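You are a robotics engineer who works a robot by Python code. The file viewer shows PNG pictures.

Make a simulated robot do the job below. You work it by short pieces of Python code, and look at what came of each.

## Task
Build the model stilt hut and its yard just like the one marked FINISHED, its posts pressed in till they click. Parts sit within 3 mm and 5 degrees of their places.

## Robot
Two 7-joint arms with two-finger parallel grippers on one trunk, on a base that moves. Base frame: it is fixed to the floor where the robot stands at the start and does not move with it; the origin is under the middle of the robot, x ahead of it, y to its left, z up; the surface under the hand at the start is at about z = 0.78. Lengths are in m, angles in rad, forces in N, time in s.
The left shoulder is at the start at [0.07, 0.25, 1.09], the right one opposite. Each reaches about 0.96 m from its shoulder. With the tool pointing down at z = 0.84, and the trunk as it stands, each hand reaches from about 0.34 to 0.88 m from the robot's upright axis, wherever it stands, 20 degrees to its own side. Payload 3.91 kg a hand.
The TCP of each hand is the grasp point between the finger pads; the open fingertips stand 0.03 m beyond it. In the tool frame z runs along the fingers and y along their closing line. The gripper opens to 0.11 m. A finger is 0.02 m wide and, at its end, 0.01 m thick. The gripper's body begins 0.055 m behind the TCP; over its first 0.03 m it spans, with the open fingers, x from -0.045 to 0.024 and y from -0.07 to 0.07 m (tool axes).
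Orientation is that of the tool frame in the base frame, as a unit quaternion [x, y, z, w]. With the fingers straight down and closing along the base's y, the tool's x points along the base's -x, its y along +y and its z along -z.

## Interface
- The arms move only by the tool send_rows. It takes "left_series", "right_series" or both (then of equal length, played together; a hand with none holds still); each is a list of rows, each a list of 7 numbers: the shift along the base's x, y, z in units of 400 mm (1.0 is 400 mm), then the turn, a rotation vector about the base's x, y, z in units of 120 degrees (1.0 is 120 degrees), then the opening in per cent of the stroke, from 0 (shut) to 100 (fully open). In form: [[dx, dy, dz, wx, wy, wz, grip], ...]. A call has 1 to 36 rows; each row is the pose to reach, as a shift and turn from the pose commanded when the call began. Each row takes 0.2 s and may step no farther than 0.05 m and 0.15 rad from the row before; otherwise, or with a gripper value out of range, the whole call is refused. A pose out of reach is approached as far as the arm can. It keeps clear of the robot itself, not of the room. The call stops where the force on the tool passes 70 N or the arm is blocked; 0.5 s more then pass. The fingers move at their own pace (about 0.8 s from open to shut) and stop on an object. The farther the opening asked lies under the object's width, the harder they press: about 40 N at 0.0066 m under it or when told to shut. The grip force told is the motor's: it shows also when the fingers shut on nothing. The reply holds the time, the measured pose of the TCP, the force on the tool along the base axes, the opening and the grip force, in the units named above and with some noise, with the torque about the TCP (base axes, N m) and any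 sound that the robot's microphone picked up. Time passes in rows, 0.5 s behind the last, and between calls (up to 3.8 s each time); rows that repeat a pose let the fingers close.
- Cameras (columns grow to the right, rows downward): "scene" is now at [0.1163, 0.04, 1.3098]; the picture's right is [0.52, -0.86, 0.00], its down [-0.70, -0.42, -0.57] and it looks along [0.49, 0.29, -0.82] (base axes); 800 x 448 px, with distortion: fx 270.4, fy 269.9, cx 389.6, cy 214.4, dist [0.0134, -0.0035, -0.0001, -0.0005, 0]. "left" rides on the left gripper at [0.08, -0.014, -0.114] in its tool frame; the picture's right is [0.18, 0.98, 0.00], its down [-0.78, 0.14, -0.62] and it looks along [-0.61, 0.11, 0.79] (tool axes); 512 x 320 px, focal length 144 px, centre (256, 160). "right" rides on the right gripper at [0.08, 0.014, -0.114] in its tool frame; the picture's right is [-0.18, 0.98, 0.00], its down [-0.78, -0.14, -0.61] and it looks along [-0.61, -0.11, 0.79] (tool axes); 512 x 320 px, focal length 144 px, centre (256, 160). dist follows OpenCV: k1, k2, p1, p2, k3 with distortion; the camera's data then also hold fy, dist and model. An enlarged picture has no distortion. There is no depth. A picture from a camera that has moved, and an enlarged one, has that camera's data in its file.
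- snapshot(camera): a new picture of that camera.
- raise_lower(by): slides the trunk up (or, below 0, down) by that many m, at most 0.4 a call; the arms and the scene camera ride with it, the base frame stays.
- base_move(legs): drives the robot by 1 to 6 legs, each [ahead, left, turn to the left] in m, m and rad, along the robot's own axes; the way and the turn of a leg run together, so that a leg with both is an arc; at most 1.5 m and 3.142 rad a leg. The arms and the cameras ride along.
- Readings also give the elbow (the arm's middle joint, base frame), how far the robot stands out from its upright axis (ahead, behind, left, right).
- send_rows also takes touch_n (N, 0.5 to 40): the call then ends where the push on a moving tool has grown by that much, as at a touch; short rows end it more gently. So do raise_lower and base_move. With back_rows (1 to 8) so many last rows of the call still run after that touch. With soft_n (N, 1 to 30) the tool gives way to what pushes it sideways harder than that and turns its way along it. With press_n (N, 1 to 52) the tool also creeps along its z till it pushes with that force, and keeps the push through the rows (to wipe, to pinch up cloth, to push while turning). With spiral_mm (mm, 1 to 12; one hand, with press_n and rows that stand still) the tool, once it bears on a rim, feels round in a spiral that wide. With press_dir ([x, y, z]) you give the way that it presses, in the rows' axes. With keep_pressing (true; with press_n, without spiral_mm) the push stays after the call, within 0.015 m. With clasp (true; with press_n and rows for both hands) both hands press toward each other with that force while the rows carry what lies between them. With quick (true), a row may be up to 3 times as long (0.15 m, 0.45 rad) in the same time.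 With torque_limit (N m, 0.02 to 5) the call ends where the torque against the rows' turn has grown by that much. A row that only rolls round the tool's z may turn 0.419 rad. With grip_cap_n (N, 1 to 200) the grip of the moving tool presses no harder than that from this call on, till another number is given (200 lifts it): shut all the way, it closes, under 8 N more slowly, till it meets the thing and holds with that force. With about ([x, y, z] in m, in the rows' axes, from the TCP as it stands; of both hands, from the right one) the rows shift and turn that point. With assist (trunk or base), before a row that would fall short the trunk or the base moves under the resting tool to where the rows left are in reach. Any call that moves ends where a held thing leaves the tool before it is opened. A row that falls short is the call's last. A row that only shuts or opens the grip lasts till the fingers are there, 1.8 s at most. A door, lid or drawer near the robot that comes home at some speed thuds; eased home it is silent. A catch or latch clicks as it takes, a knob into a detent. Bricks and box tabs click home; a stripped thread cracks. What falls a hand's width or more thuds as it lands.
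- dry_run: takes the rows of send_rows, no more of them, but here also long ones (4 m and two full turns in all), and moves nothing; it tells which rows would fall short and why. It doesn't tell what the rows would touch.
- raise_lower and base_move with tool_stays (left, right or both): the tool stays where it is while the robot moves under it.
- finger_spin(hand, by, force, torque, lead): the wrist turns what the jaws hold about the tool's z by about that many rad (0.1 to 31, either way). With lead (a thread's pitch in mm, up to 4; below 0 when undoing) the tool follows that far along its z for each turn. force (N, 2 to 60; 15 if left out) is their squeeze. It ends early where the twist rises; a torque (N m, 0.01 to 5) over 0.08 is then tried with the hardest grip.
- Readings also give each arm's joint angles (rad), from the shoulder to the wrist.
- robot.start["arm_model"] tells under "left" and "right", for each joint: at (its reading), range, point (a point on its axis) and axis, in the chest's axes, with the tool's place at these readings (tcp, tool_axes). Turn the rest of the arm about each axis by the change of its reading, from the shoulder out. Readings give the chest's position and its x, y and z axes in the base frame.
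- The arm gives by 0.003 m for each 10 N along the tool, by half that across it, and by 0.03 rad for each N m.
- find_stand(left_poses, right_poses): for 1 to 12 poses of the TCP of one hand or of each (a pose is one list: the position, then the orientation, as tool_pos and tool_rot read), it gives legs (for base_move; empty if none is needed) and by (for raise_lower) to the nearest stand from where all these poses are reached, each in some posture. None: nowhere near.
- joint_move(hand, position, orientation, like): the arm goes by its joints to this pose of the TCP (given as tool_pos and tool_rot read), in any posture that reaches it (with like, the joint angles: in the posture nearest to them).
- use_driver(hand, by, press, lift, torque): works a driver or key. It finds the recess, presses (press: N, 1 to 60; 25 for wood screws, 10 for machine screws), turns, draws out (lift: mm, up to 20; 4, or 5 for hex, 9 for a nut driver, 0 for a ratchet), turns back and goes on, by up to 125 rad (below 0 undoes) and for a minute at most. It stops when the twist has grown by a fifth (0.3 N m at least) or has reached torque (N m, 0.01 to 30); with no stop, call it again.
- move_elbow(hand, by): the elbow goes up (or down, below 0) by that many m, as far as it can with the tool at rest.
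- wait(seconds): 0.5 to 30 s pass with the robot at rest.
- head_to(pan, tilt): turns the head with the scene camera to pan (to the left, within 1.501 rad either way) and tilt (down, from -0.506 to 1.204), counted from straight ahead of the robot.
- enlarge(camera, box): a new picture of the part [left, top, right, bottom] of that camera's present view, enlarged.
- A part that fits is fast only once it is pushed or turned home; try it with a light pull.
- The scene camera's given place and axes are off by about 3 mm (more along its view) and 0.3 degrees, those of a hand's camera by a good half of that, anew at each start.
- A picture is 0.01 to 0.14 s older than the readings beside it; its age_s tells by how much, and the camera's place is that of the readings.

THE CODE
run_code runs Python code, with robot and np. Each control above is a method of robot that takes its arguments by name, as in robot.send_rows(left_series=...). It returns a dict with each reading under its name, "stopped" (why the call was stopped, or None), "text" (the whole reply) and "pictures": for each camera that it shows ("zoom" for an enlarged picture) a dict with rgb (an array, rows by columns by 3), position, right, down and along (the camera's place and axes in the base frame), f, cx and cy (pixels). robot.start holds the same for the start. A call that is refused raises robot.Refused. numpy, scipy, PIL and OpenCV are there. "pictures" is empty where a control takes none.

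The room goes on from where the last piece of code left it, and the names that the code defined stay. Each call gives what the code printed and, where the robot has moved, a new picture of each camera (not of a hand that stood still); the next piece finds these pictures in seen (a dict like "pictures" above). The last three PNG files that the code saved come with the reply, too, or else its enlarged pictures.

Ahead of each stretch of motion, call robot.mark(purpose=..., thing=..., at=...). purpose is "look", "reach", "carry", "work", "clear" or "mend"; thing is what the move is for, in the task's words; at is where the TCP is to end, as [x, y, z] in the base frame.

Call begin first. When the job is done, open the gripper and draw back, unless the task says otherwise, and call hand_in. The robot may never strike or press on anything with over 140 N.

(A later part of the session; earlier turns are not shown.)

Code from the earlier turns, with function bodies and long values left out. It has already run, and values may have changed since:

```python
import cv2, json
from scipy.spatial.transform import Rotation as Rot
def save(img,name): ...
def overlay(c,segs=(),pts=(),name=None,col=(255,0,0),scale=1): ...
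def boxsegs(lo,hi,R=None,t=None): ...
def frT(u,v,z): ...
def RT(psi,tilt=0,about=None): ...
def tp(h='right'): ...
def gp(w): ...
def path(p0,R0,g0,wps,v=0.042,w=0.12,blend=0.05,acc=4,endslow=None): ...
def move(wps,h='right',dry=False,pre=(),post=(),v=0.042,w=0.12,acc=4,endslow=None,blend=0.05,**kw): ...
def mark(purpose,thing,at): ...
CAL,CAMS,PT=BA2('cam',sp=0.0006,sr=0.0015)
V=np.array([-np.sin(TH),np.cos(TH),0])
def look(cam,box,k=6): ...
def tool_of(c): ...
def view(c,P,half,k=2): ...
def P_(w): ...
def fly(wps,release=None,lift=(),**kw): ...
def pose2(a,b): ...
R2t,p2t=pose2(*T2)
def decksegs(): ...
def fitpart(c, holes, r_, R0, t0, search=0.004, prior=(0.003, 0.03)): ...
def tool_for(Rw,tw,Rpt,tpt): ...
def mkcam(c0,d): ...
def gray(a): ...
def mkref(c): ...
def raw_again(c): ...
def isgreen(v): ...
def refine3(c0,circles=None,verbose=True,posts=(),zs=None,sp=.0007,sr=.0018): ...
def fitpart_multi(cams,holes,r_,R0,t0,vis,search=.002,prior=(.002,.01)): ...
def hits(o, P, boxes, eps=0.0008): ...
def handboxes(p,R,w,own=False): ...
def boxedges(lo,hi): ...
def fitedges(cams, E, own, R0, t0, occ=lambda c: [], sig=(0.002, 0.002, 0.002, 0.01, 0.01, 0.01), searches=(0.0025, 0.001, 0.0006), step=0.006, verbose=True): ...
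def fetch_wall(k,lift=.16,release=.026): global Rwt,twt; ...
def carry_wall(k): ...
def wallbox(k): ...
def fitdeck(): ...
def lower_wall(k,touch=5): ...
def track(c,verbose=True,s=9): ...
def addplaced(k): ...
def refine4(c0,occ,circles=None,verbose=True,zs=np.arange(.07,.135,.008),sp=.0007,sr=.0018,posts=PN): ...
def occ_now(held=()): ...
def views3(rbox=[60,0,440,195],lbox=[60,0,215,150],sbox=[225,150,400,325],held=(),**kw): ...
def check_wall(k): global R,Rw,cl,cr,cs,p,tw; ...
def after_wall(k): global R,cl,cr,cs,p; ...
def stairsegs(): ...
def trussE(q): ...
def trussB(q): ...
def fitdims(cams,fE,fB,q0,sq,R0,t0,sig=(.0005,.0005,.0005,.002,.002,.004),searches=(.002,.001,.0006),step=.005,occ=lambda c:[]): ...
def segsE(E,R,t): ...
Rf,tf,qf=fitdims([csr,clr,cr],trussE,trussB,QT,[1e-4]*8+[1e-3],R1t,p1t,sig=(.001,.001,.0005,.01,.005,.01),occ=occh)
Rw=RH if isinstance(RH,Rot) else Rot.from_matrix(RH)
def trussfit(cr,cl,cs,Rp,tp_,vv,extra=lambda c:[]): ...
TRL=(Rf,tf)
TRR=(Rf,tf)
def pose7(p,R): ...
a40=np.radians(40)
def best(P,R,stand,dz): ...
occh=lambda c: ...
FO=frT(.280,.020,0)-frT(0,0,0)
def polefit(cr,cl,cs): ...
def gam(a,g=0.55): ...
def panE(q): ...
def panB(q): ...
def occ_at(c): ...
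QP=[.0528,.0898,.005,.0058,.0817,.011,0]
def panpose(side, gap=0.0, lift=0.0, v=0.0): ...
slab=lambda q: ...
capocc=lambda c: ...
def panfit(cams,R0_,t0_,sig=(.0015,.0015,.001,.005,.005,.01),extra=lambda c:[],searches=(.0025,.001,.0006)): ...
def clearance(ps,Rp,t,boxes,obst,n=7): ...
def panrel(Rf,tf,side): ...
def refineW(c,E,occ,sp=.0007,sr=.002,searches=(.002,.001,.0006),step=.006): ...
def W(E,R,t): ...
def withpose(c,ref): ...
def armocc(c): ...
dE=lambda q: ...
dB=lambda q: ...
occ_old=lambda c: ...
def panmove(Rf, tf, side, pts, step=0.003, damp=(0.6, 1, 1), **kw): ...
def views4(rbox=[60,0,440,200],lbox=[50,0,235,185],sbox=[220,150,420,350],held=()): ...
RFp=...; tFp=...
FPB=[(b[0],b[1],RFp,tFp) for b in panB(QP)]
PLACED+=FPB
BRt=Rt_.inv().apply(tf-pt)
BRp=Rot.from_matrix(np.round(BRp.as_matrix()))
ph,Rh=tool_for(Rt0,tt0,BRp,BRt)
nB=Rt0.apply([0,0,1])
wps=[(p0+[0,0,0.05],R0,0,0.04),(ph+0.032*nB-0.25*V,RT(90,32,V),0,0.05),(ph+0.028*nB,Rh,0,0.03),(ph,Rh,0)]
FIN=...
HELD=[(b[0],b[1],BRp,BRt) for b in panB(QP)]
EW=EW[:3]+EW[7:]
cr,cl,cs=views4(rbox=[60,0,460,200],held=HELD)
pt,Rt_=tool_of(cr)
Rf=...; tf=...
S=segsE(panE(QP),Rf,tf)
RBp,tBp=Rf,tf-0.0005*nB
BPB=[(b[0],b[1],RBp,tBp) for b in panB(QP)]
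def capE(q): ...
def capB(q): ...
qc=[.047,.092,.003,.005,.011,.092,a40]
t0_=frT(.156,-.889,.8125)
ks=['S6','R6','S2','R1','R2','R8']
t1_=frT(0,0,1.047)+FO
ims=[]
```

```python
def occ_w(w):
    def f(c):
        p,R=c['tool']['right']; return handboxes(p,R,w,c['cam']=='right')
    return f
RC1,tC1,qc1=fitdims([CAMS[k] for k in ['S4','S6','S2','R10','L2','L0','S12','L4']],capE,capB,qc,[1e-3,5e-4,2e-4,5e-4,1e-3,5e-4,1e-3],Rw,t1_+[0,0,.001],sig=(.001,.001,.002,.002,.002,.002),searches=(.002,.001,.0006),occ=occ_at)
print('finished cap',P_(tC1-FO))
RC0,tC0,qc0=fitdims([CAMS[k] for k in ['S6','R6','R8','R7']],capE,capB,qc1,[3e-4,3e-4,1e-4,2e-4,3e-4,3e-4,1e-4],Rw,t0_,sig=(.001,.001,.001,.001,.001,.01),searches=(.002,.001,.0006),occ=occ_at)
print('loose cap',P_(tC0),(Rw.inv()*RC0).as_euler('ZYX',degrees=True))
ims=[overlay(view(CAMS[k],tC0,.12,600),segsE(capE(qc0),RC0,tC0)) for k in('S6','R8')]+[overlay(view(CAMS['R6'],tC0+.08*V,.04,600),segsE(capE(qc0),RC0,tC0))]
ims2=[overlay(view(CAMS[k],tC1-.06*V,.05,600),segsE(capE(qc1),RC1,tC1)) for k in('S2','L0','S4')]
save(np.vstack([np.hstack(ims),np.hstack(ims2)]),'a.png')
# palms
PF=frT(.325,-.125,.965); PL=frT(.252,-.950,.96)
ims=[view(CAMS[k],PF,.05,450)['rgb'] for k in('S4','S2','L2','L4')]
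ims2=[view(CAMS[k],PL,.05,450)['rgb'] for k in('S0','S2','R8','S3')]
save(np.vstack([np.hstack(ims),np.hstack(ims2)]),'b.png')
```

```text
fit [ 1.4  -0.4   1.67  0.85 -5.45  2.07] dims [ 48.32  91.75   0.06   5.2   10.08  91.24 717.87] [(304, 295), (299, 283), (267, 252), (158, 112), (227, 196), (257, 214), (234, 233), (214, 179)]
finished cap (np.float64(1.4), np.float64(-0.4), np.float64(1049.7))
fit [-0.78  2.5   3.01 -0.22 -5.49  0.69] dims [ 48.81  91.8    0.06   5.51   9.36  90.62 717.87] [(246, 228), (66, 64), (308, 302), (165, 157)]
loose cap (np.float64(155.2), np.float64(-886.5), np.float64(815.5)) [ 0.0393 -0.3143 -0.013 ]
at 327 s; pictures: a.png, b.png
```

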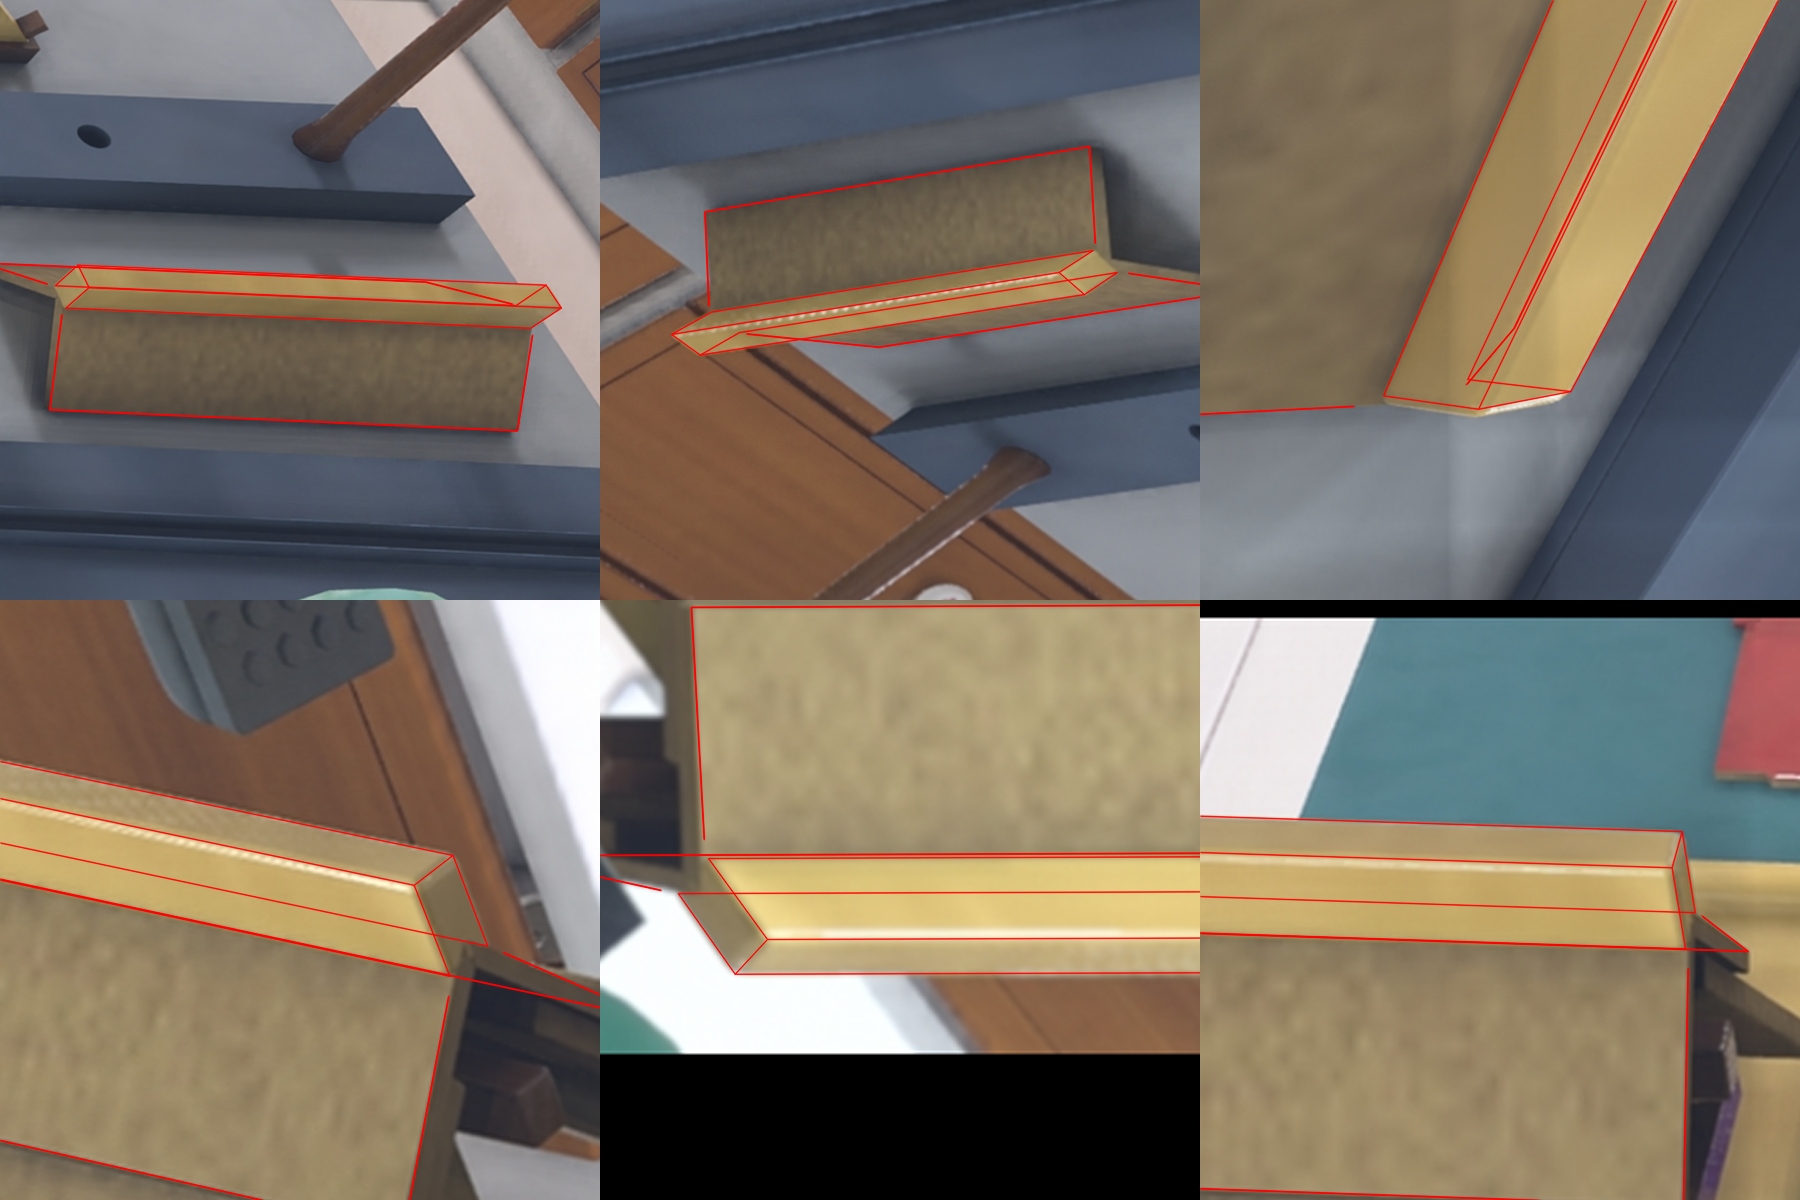

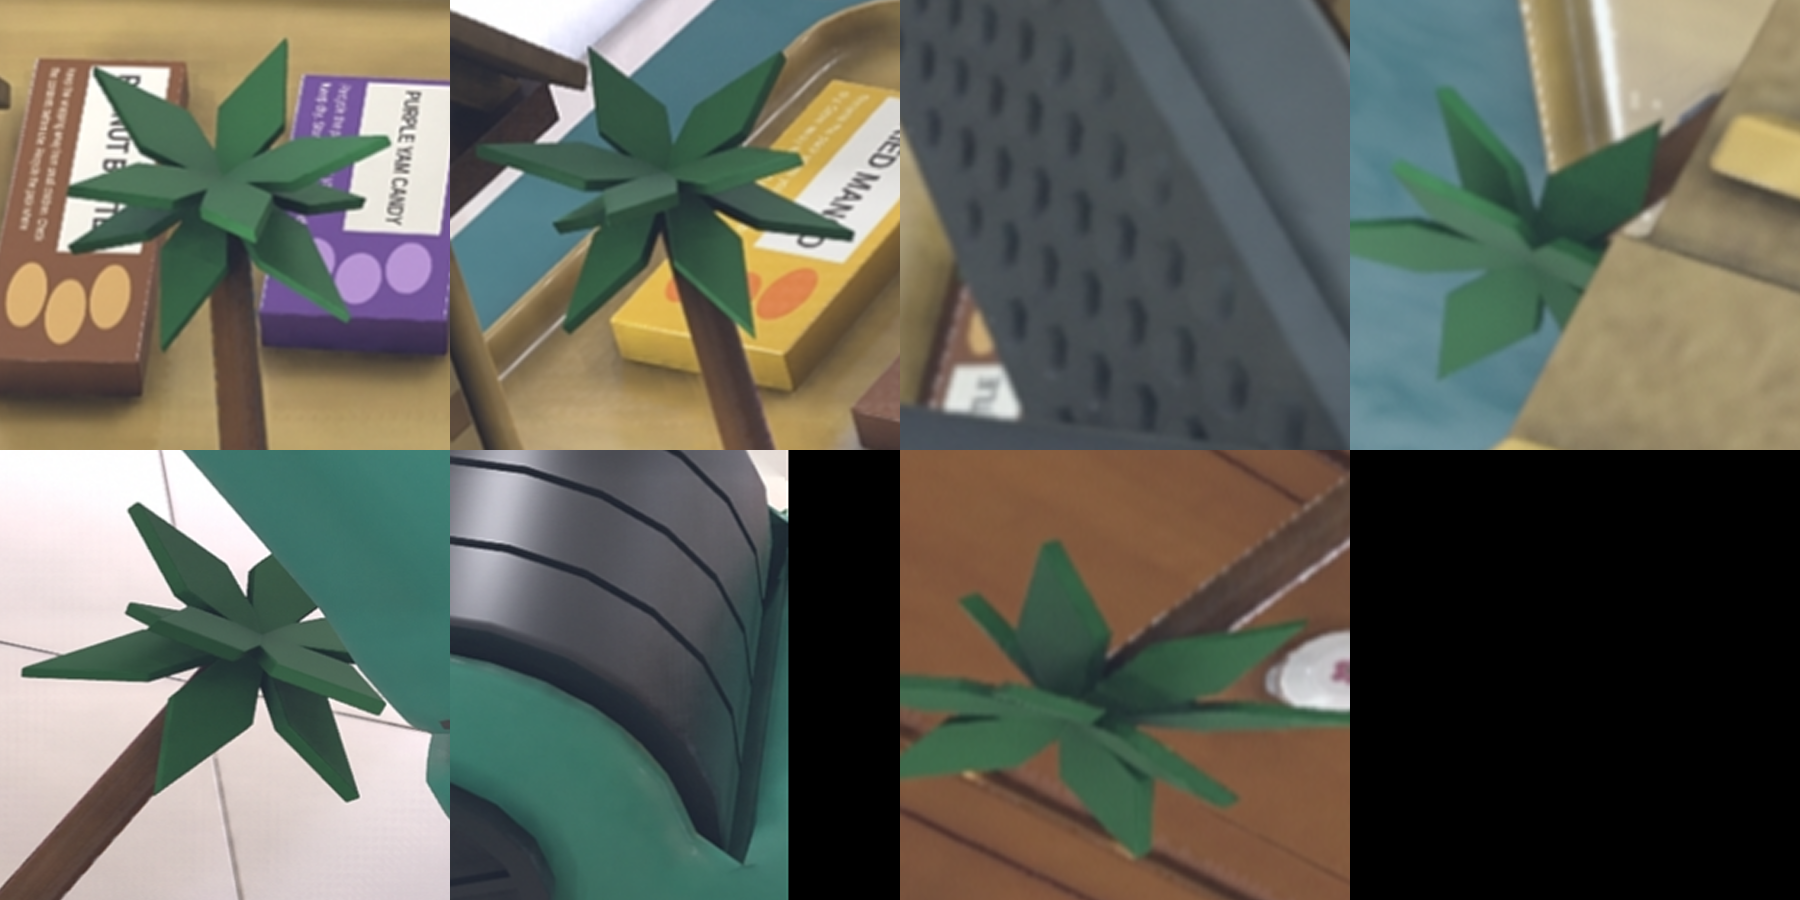

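```python
PLACED+=BPB
p0,R0=tp(); gC=frT(0.1553,-0.880,0.8437); Rg=RT(90); w=gp(0.034)
wps=[(p0+0.045*nB,R0,w,0.02),(frT(0.10,-0.25,1.06),RT(90,15,V),w,0.10),(frT(0.15,-0.86,0.925),Rg,w,.07),(gC+[0,0,.03],Rg,w,.02),(gC,Rg,w)]
ps=path(p0+0.02*nB,R0,w,wps,acc=3,endslow=4); print([tuple(round(float(x)) for x in P_(p[0])) for p in ps])
def cylclear(ps,boxes,c,r,z0,z1):
    pts=np.array([A+(B-A)*f for b in boxes for A,B in boxedges(*b[:2]) for f in np.linspace(0,1,25)]); out=[]
    for p,R,g in ps:
        Wp=p+R.apply(pts); dr=np.maximum(np.linalg.norm(Wp[:,:2]-c[:2],axis=1)-r,0); dz=np.maximum(np.maximum(z0-Wp[:,2],Wp[:,2]-z1),0); out.append(round(np.hypot(dr,dz).min()*1e3))
    return out
HBo=[b[:2] for b in handboxes(np.zeros(3),Rot.identity(),.034)]
print(clearance(ps,Rot.identity(),np.zeros(3),HBo,PLACED)); print(clearance(ps,Rot.identity(),np.zeros(3),HBo,FIN)); print(cylclear(ps,HBo,PL,.038,.945,.985))
d=move(wps,pre=[(p0,R0,w),(p0+.007*nB,R0,w),(p0+.02*nB,R0,w)],dry=True,acc=3,endslow=4)
```

```text
[(95, -1, 1051), (102, -23, 1059), (102, -65, 1060), (102, -106, 1060), (101, -148, 1060), (101, -189, 1059), (102, -230, 1057), (103, -271, 1052), (105, -312, 1046), (108, -352, 1037), (112, -393, 1028), (115, -433, 1020), (118, -473, 1011), (122, -514, 1002), (125, -554, 993), (128, -594, 984), (132, -634, 975), (135, -675, 966), (138, -715, 957), (141, -755, 948), (145, -795, 939), (148, -835, 927), (152, -868, 904), (155, -878, 875), (155, -880, 854), (155, -880, 844)]
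[27, 36, 35, 36, 60, 95, 133, 173, 212, 245, 278, 313, 350, 387, 426, 464, 503, 543, 582, 621, 661, 700, 732, 742, 744, 744]
[45, 49, 55, 61, 79, 111, 146, 166, 186, 210, 238, 270, 302, 335, 369, 405, 441, 479, 517, 555, 594, 632, 664, 673, 675, 675]
[817, 796, 758, 719, 681, 643, 604, 565, 525, 485, 445, 405, 365, 326, 287, 248, 211, 174, 140, 110, 86, 59, 29, 20, 18, 18]
29 rows: every row is in reach
at 327 s; pictures: scene
```

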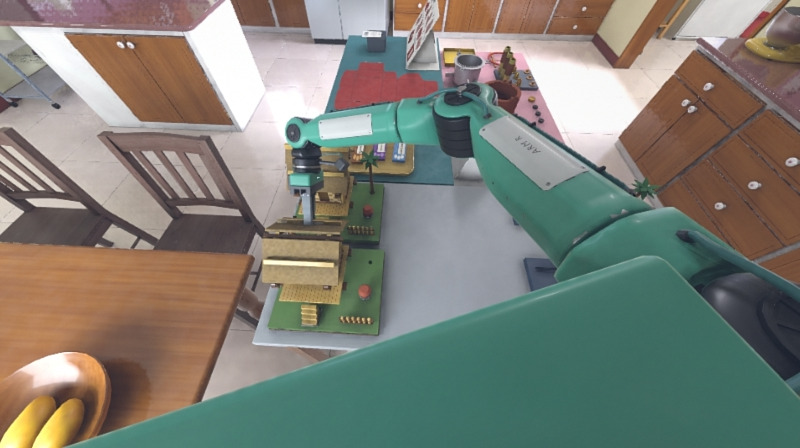

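```python
gC=frT(0.1553,-0.878,0.8437)
wps=[(p0+0.045*nB,R0,w,0.02),(frT(0.10,-0.25,1.06),RT(90,15,V),w,0.10),(frT(0.15,-0.855,0.925),Rg,w,.07),(gC+[0,0,.03],Rg,w,.02),(gC,Rg,w)]
mark('reach','ridge cap',gC)
r=fly(wps,release=0.030,lift=(0.007*nB,0.02*nB),post=[(gC,Rg,0)],endslow=4)
cr=look('right',[0,0,400,200]); cs=refine4(look('scene',[240,130,700,350]),occ_now(),sp=.0005,sr=.001); cl=look('left',[50,0,235,185]); cl=withpose(cl,CAMS['L11'])
CAMS['S13'],CAMS['L13'],CAMS['R13']=cs,cl,cr
RBp,tBp=fitedges([cs,cl],panE(QP)[:12],[b[:2] for b in panB(QP)],RBp,tBp,occ=lambda c:FPB,sig=(.001,.001,.001,.005,.005,.005),searches=(.0012,.0007,.0005)); panrel(RBp,tBp,1)
save(np.hstack([overlay(view(c,frT(0,0,1.0),.12,800),segsE(panE(QP),RBp,tBp)+segsE(panE(QP),RFp,tFp)) for c in(cs,cl)]),'a.png')
save(cr['rgb'][:,:1950],'b.png'); save(cs['rgb'][:,1500:],'c.png')
```

```text
29 rows: every row is in reach
t 333.4 stopped None | T [ 154.2 -880.3  844.6] psi 89.91 zdir [-0.0044 -0.001  -1.    ] | F [0.1, 1.0, 1.1] M [-0.15, -0.07, -0.03] w 0.0111 gf 39.9
   q [1.108, 1.358, -2.157, 1.007, 2.213, -0.684, -1.852] elbow [ -76. -797. 1315.] ["right joints allow a turn about the tool's z of: [4.887, -1.222]"]
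refine scene edges 42 other 2 [ 0.05  0.34 -0.58  0.35  0.14  0.  ] inl 44 med px 0.1
edge fit [ 4.06  0.36 -0.1   0.61 -2.16  3.96] [(136, 121), (136, 111)]
panel rel. nominal (x,y,n) mm [3.03 0.98 0.04] rot mrad [-1.8 -3.9  1.6]
at 333 s; pictures: scene, right, a.png, b.png, c.png
```

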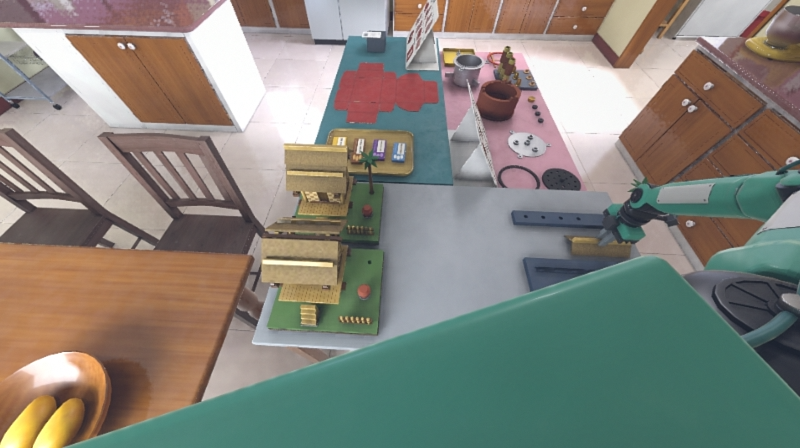

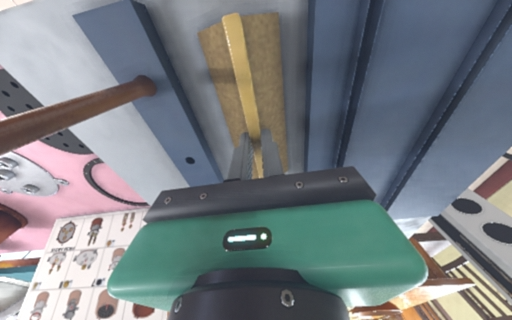

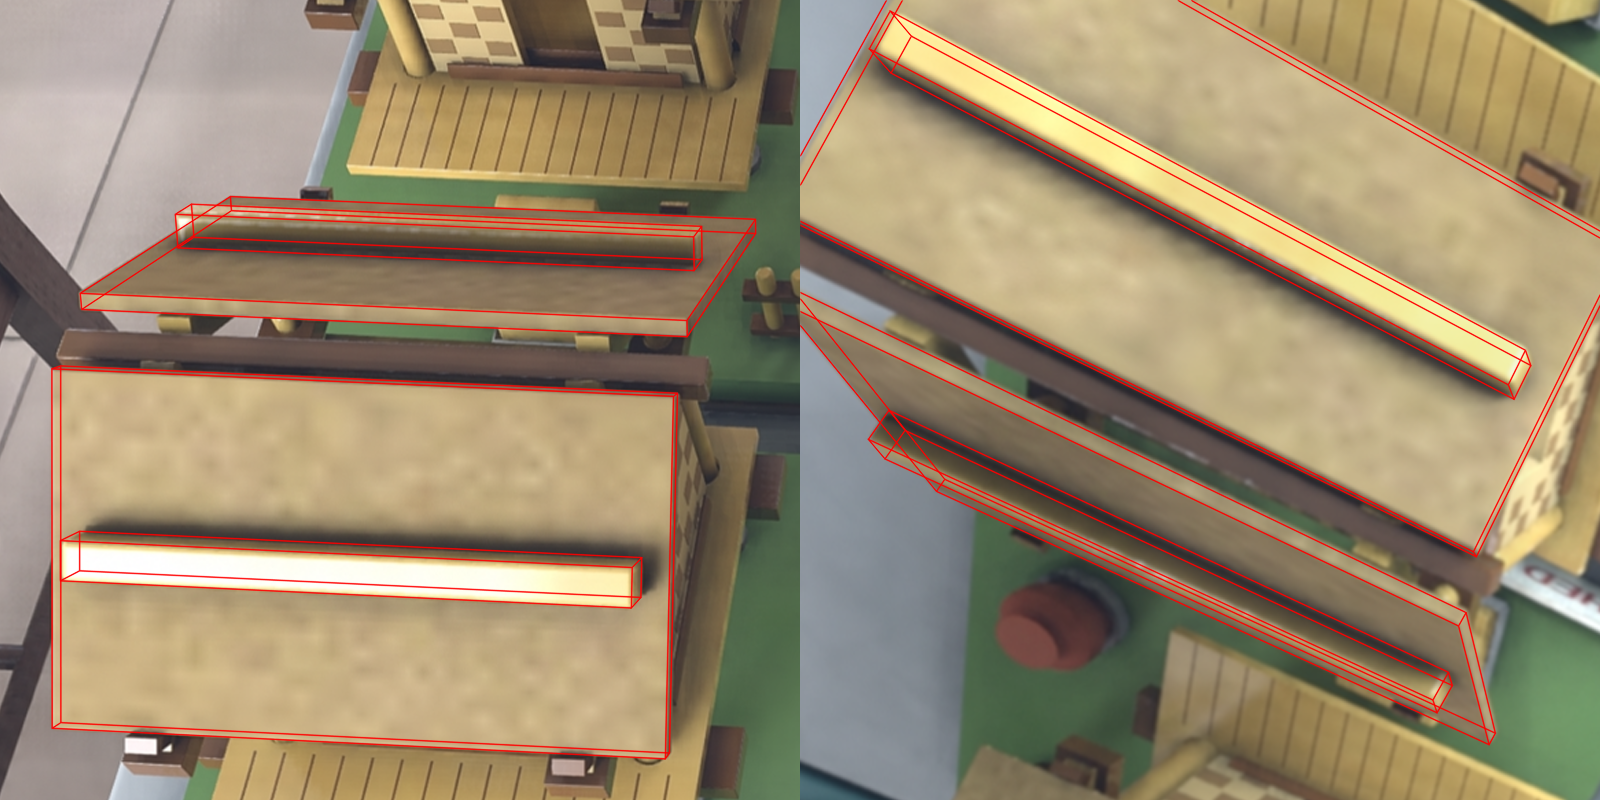

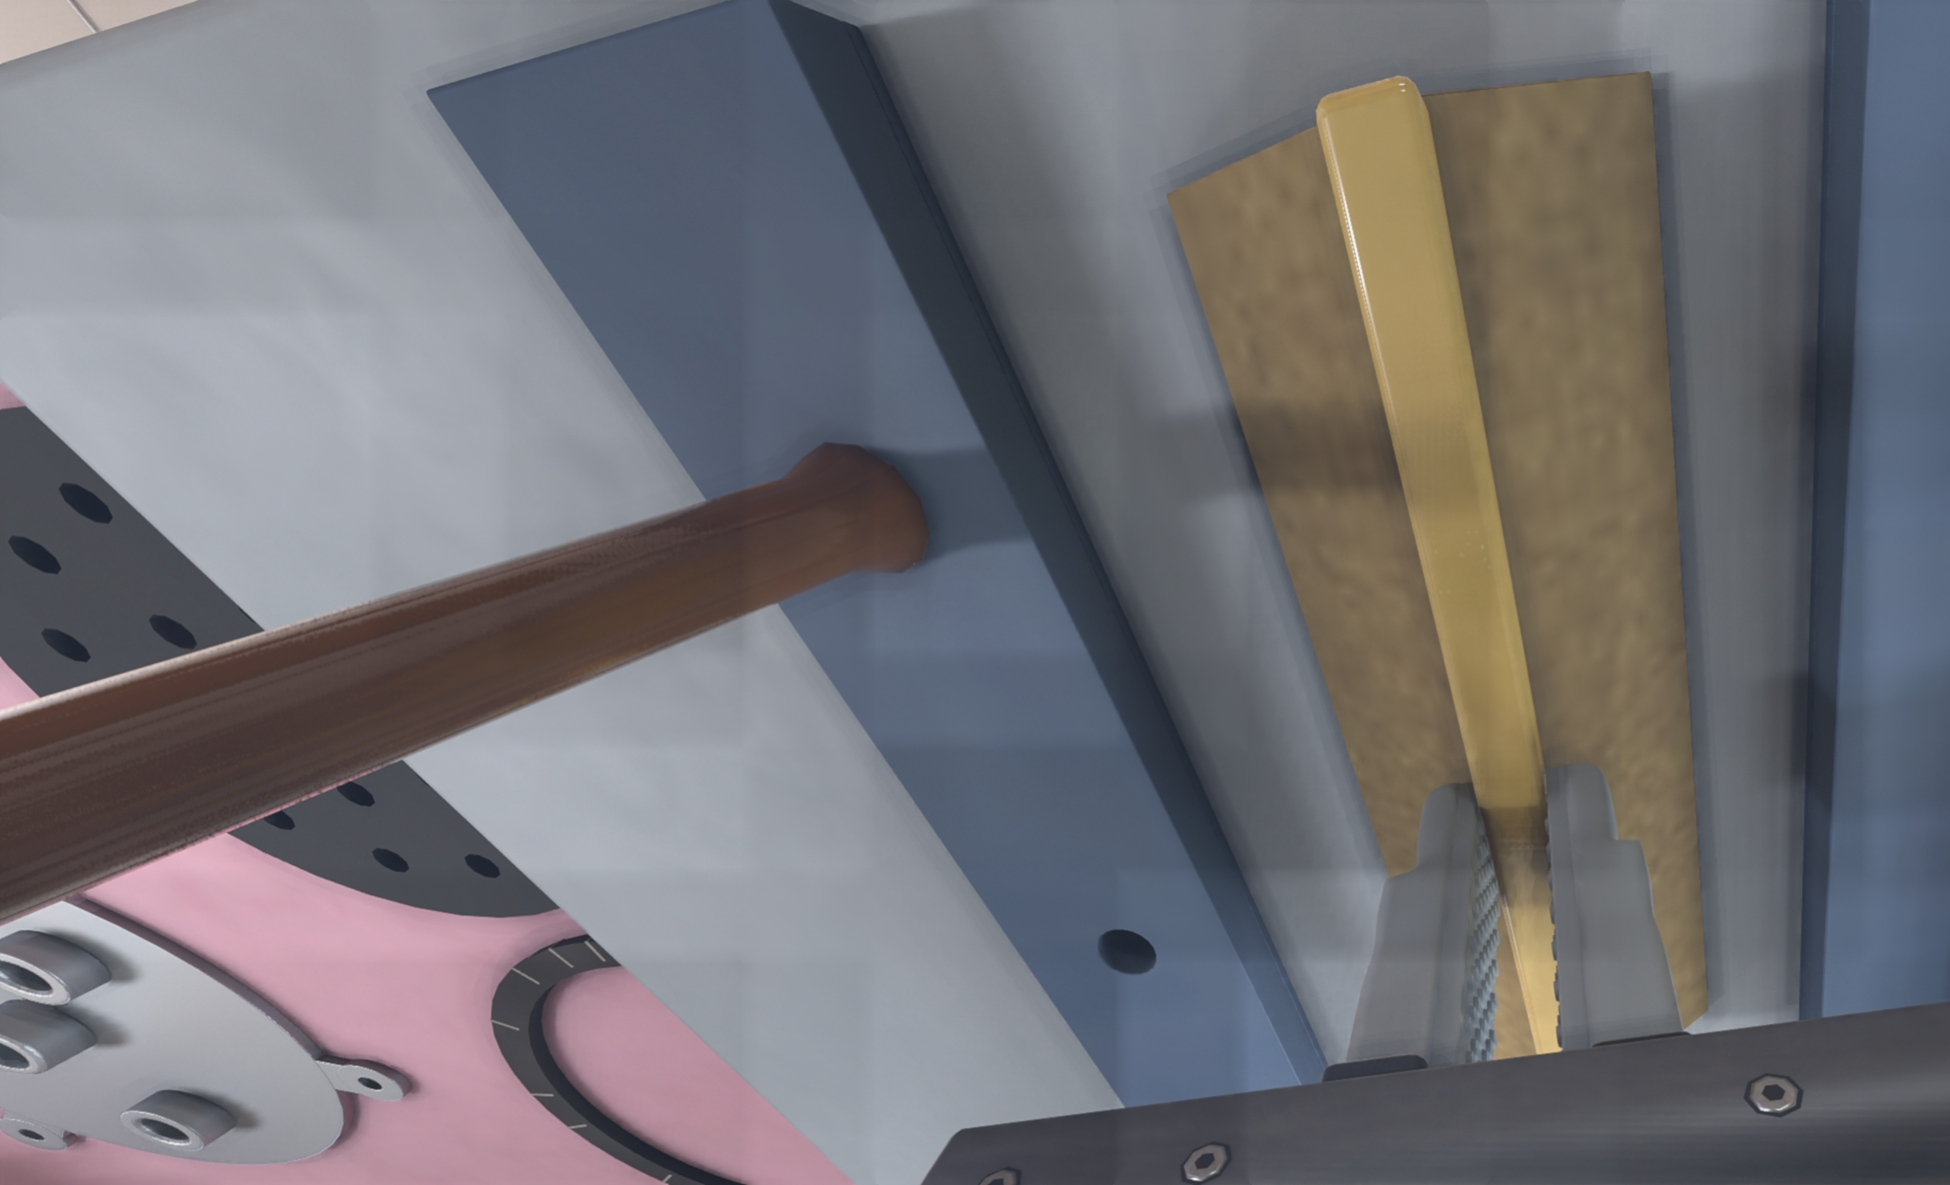

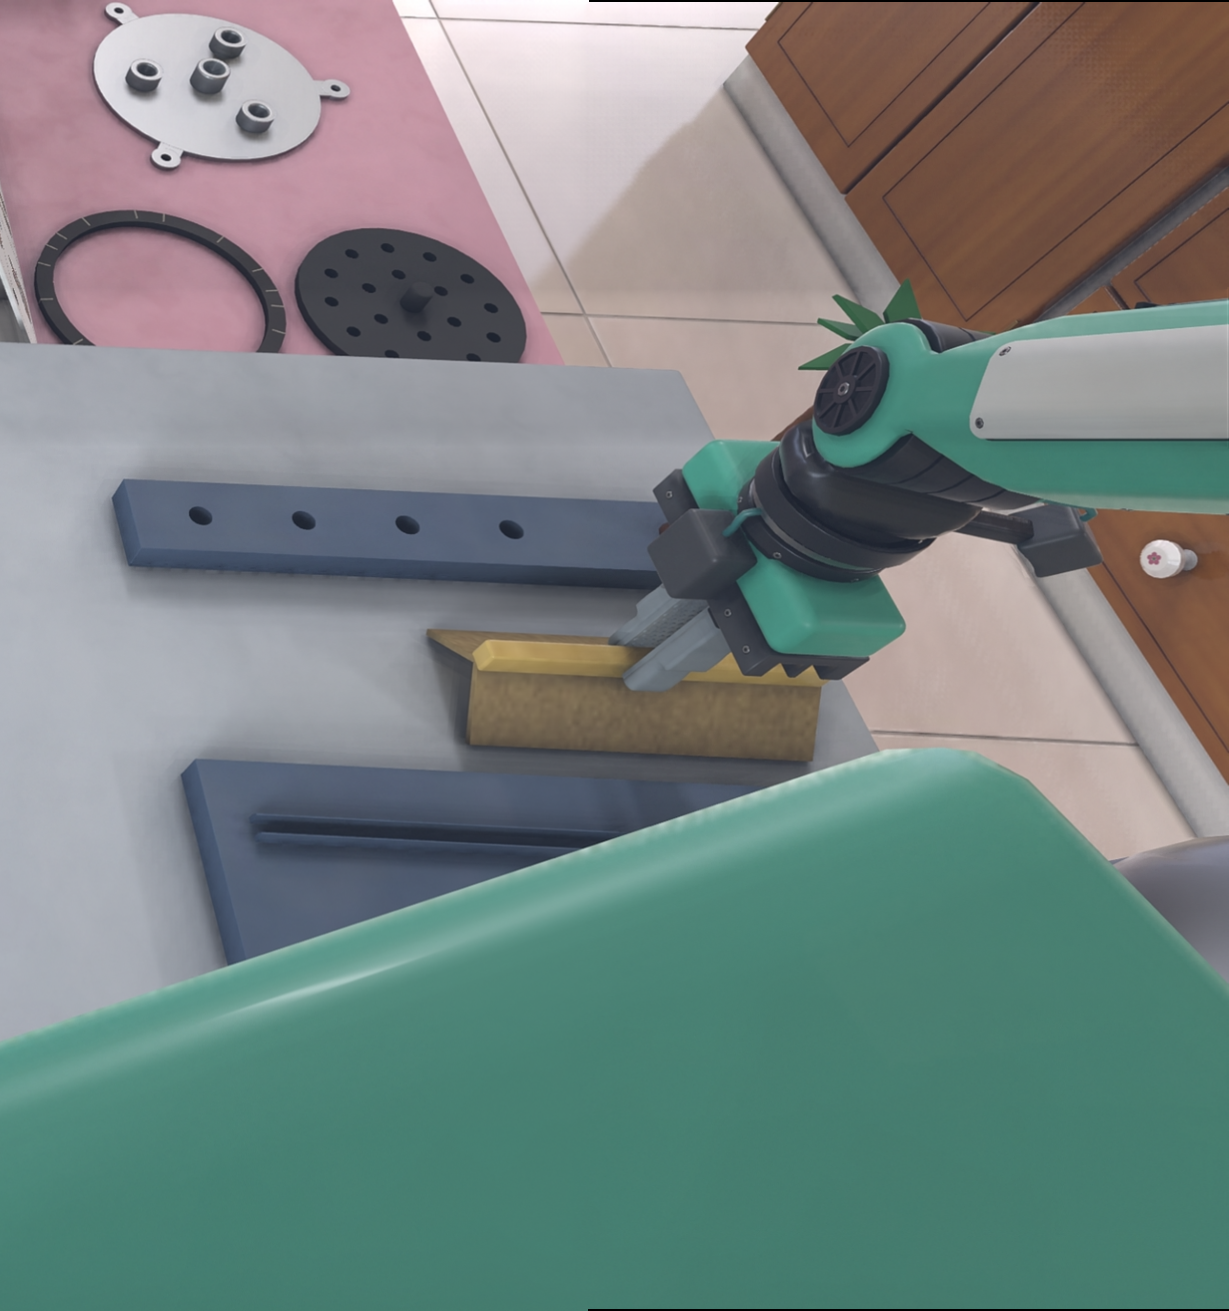

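```python
def stopE(q):
    s0,s1,h=q; E=[]
    for sg in(1,-1):
        Rb=Rot.from_euler('z',0 if sg>0 else np.pi)*Rot.from_euler('y',a40); o=np.array([sg*.0074,0,.0743])
        E+=[(o+Rb.apply(A),o+Rb.apply(B)) for A,B in boxedges((s0,-.005,0),(s1,.005,h))]
    return E
def stopB(q):
    s0,s1,h=q
    return trussB(qf)+[((s0,-.005,0),(s1,.005,h),Rot.from_euler('z',0 if sg>0 else np.pi)*Rot.from_euler('y',a40),np.array([sg*.0074,0,.0743])) for sg in(1,-1)]
qs=[.1095,.1135,.009]
ims=[]
for k,T_,sg in[('R10',TRR,1),('R10',TRR,-1),('R10',TRL,-1),('R7',TRL,-1),('L4',(Rw*Rot.from_euler('z',.0056),frT(.2162,-.2973,.789)),-1),('S6',(R2t,frT(.3212,-.7606,.7908)),1)]:
    a=overlay(view(CAMS[k],T_[1]+T_[0].apply([sg*.093,0,.005]),.016,560),segsE(stopE(qs)+trussE(qf),*T_)); cv2.putText(a,k,(10,30),0,1,(255,255,255),2); ims.append(a)
save(np.vstack([np.hstack(ims[:3]),np.hstack(ims[3:])]),'a.png')
```

```text
at 333 s; pictures: a.png
```

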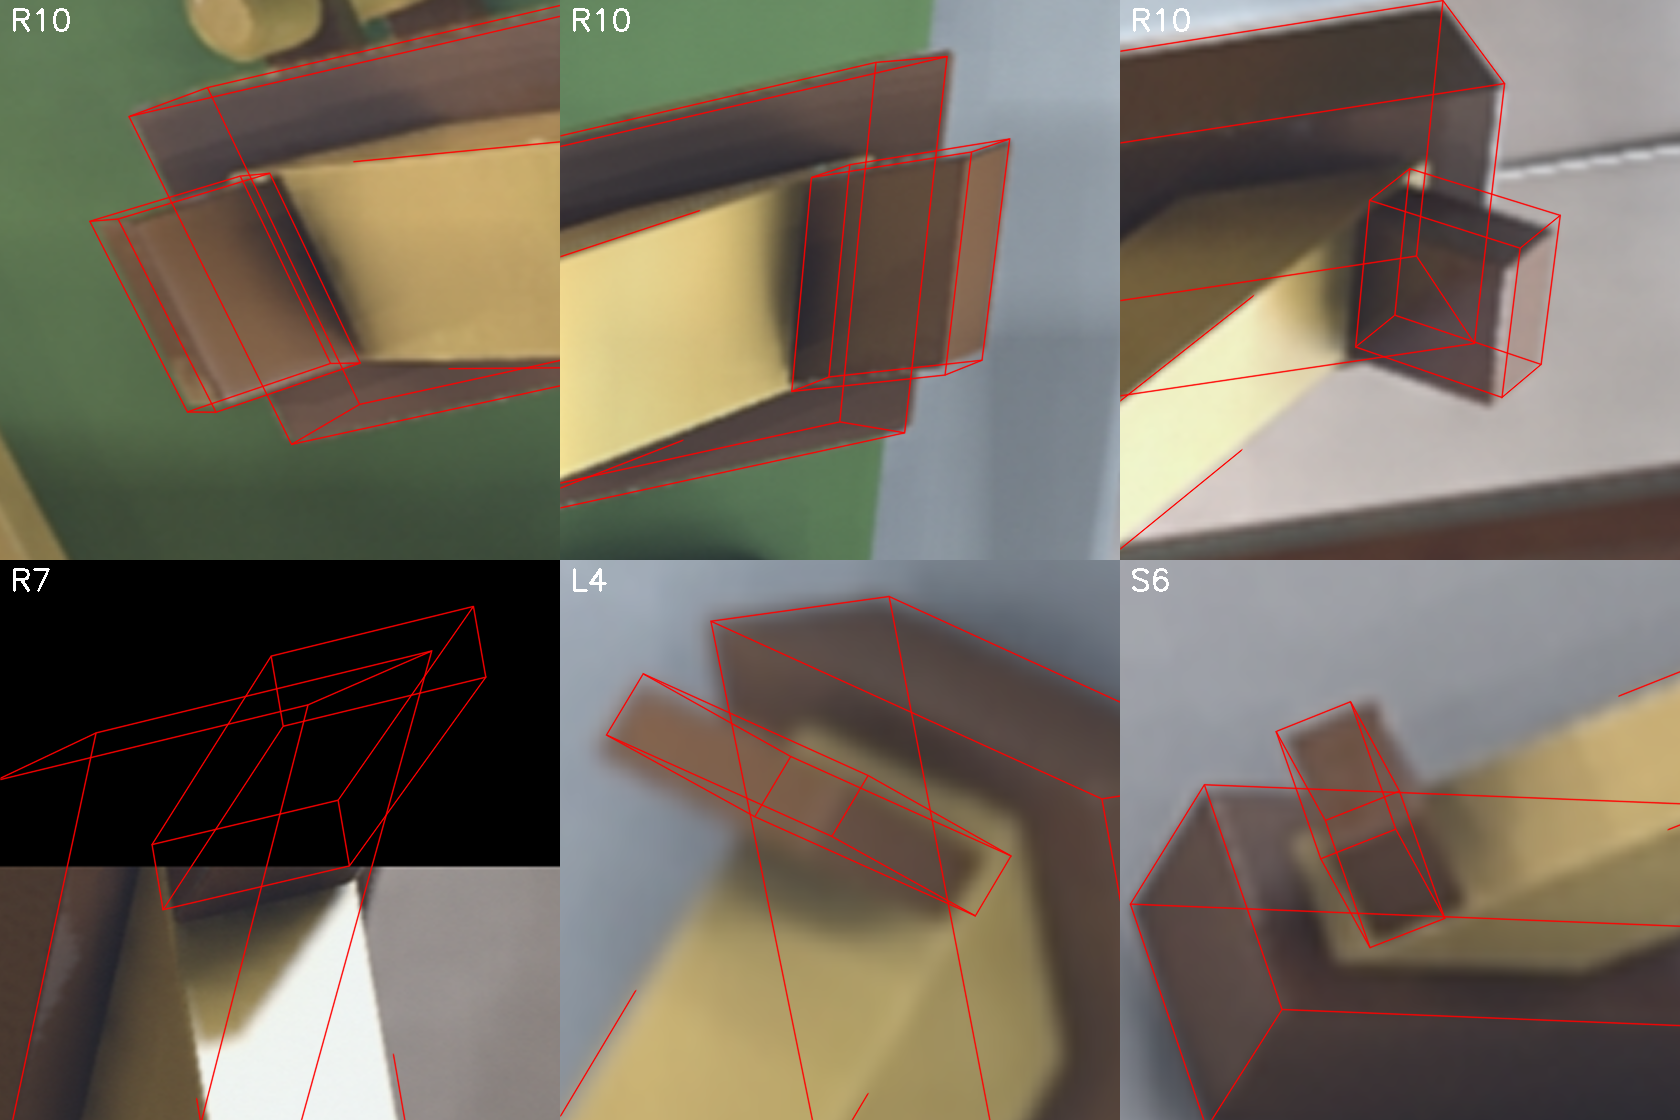

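```python
qs=[.1091,.1131,.009]
cams=[CAMS['S13'],CAMS['L13']]
def pboxes(R,t): return [(b[0],b[1],R,t) for b in panB(QP)]
RF2,tF2=fitedges(cams,panE(QP)[:12],[b[:2] for b in panB(QP)],RFp,tFp,sig=(.002,.001,.001,.005,.005,.005),searches=(.0012,.0007,.0005)); panrel(RF2,tF2,-1)
RB2,tB2=fitedges(cams,panE(QP)[:12],[b[:2] for b in panB(QP)],RBp,tBp,occ=lambda c:FPB,sig=(.002,.001,.001,.005,.005,.005),searches=(.0012,.0007,.0005)); panrel(RB2,tB2,1)
S=segsE(stopE(qs)+trussE(qf)[:12],*TRL)+segsE(stopE(qs)+trussE(qf)[:12],*TRR)+boxsegs((-.005,-.095,-.005),(.005,.095,.005),Rw,frT(0,0,1.020))+segsE(panE(QP)[:12],RF2,tF2)+segsE(panE(QP)[:12],RB2,tB2)
ims=[overlay(view(c,frT(u_,v_,.962),.018,440),S) for c in cams for u_ in(-.095,.095) for v_ in(.062,-.062)]
save(np.vstack([np.hstack(ims[:4]),np.hstack(ims[4:])]),'a.png')
ims=[overlay(view(c,frT(0,v_,1.025),.03,700),S) for c in cams for v_ in(.075,-.075)]
save(np.vstack([np.hstack(ims[:2]),np.hstack(ims[2:])]),'b.png')
```

```text
edge fit [-0.38  0.39 -0.6  -3.12  0.52  1.26] [(141, 109), (141, 113)]
panel rel. nominal (x,y,n) mm [-0.49  0.3  -0.74] rot mrad [-5.8  5.   5.6]
edge fit [ 0.12  0.03 -0.03  0.18 -0.08  0.62] [(136, 121), (136, 111)]
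panel rel. nominal (x,y,n) mm [3.15 1.01 0.01] rot mrad [-1.6 -4.   2.2]
at 333 s; pictures: a.png, b.png
```

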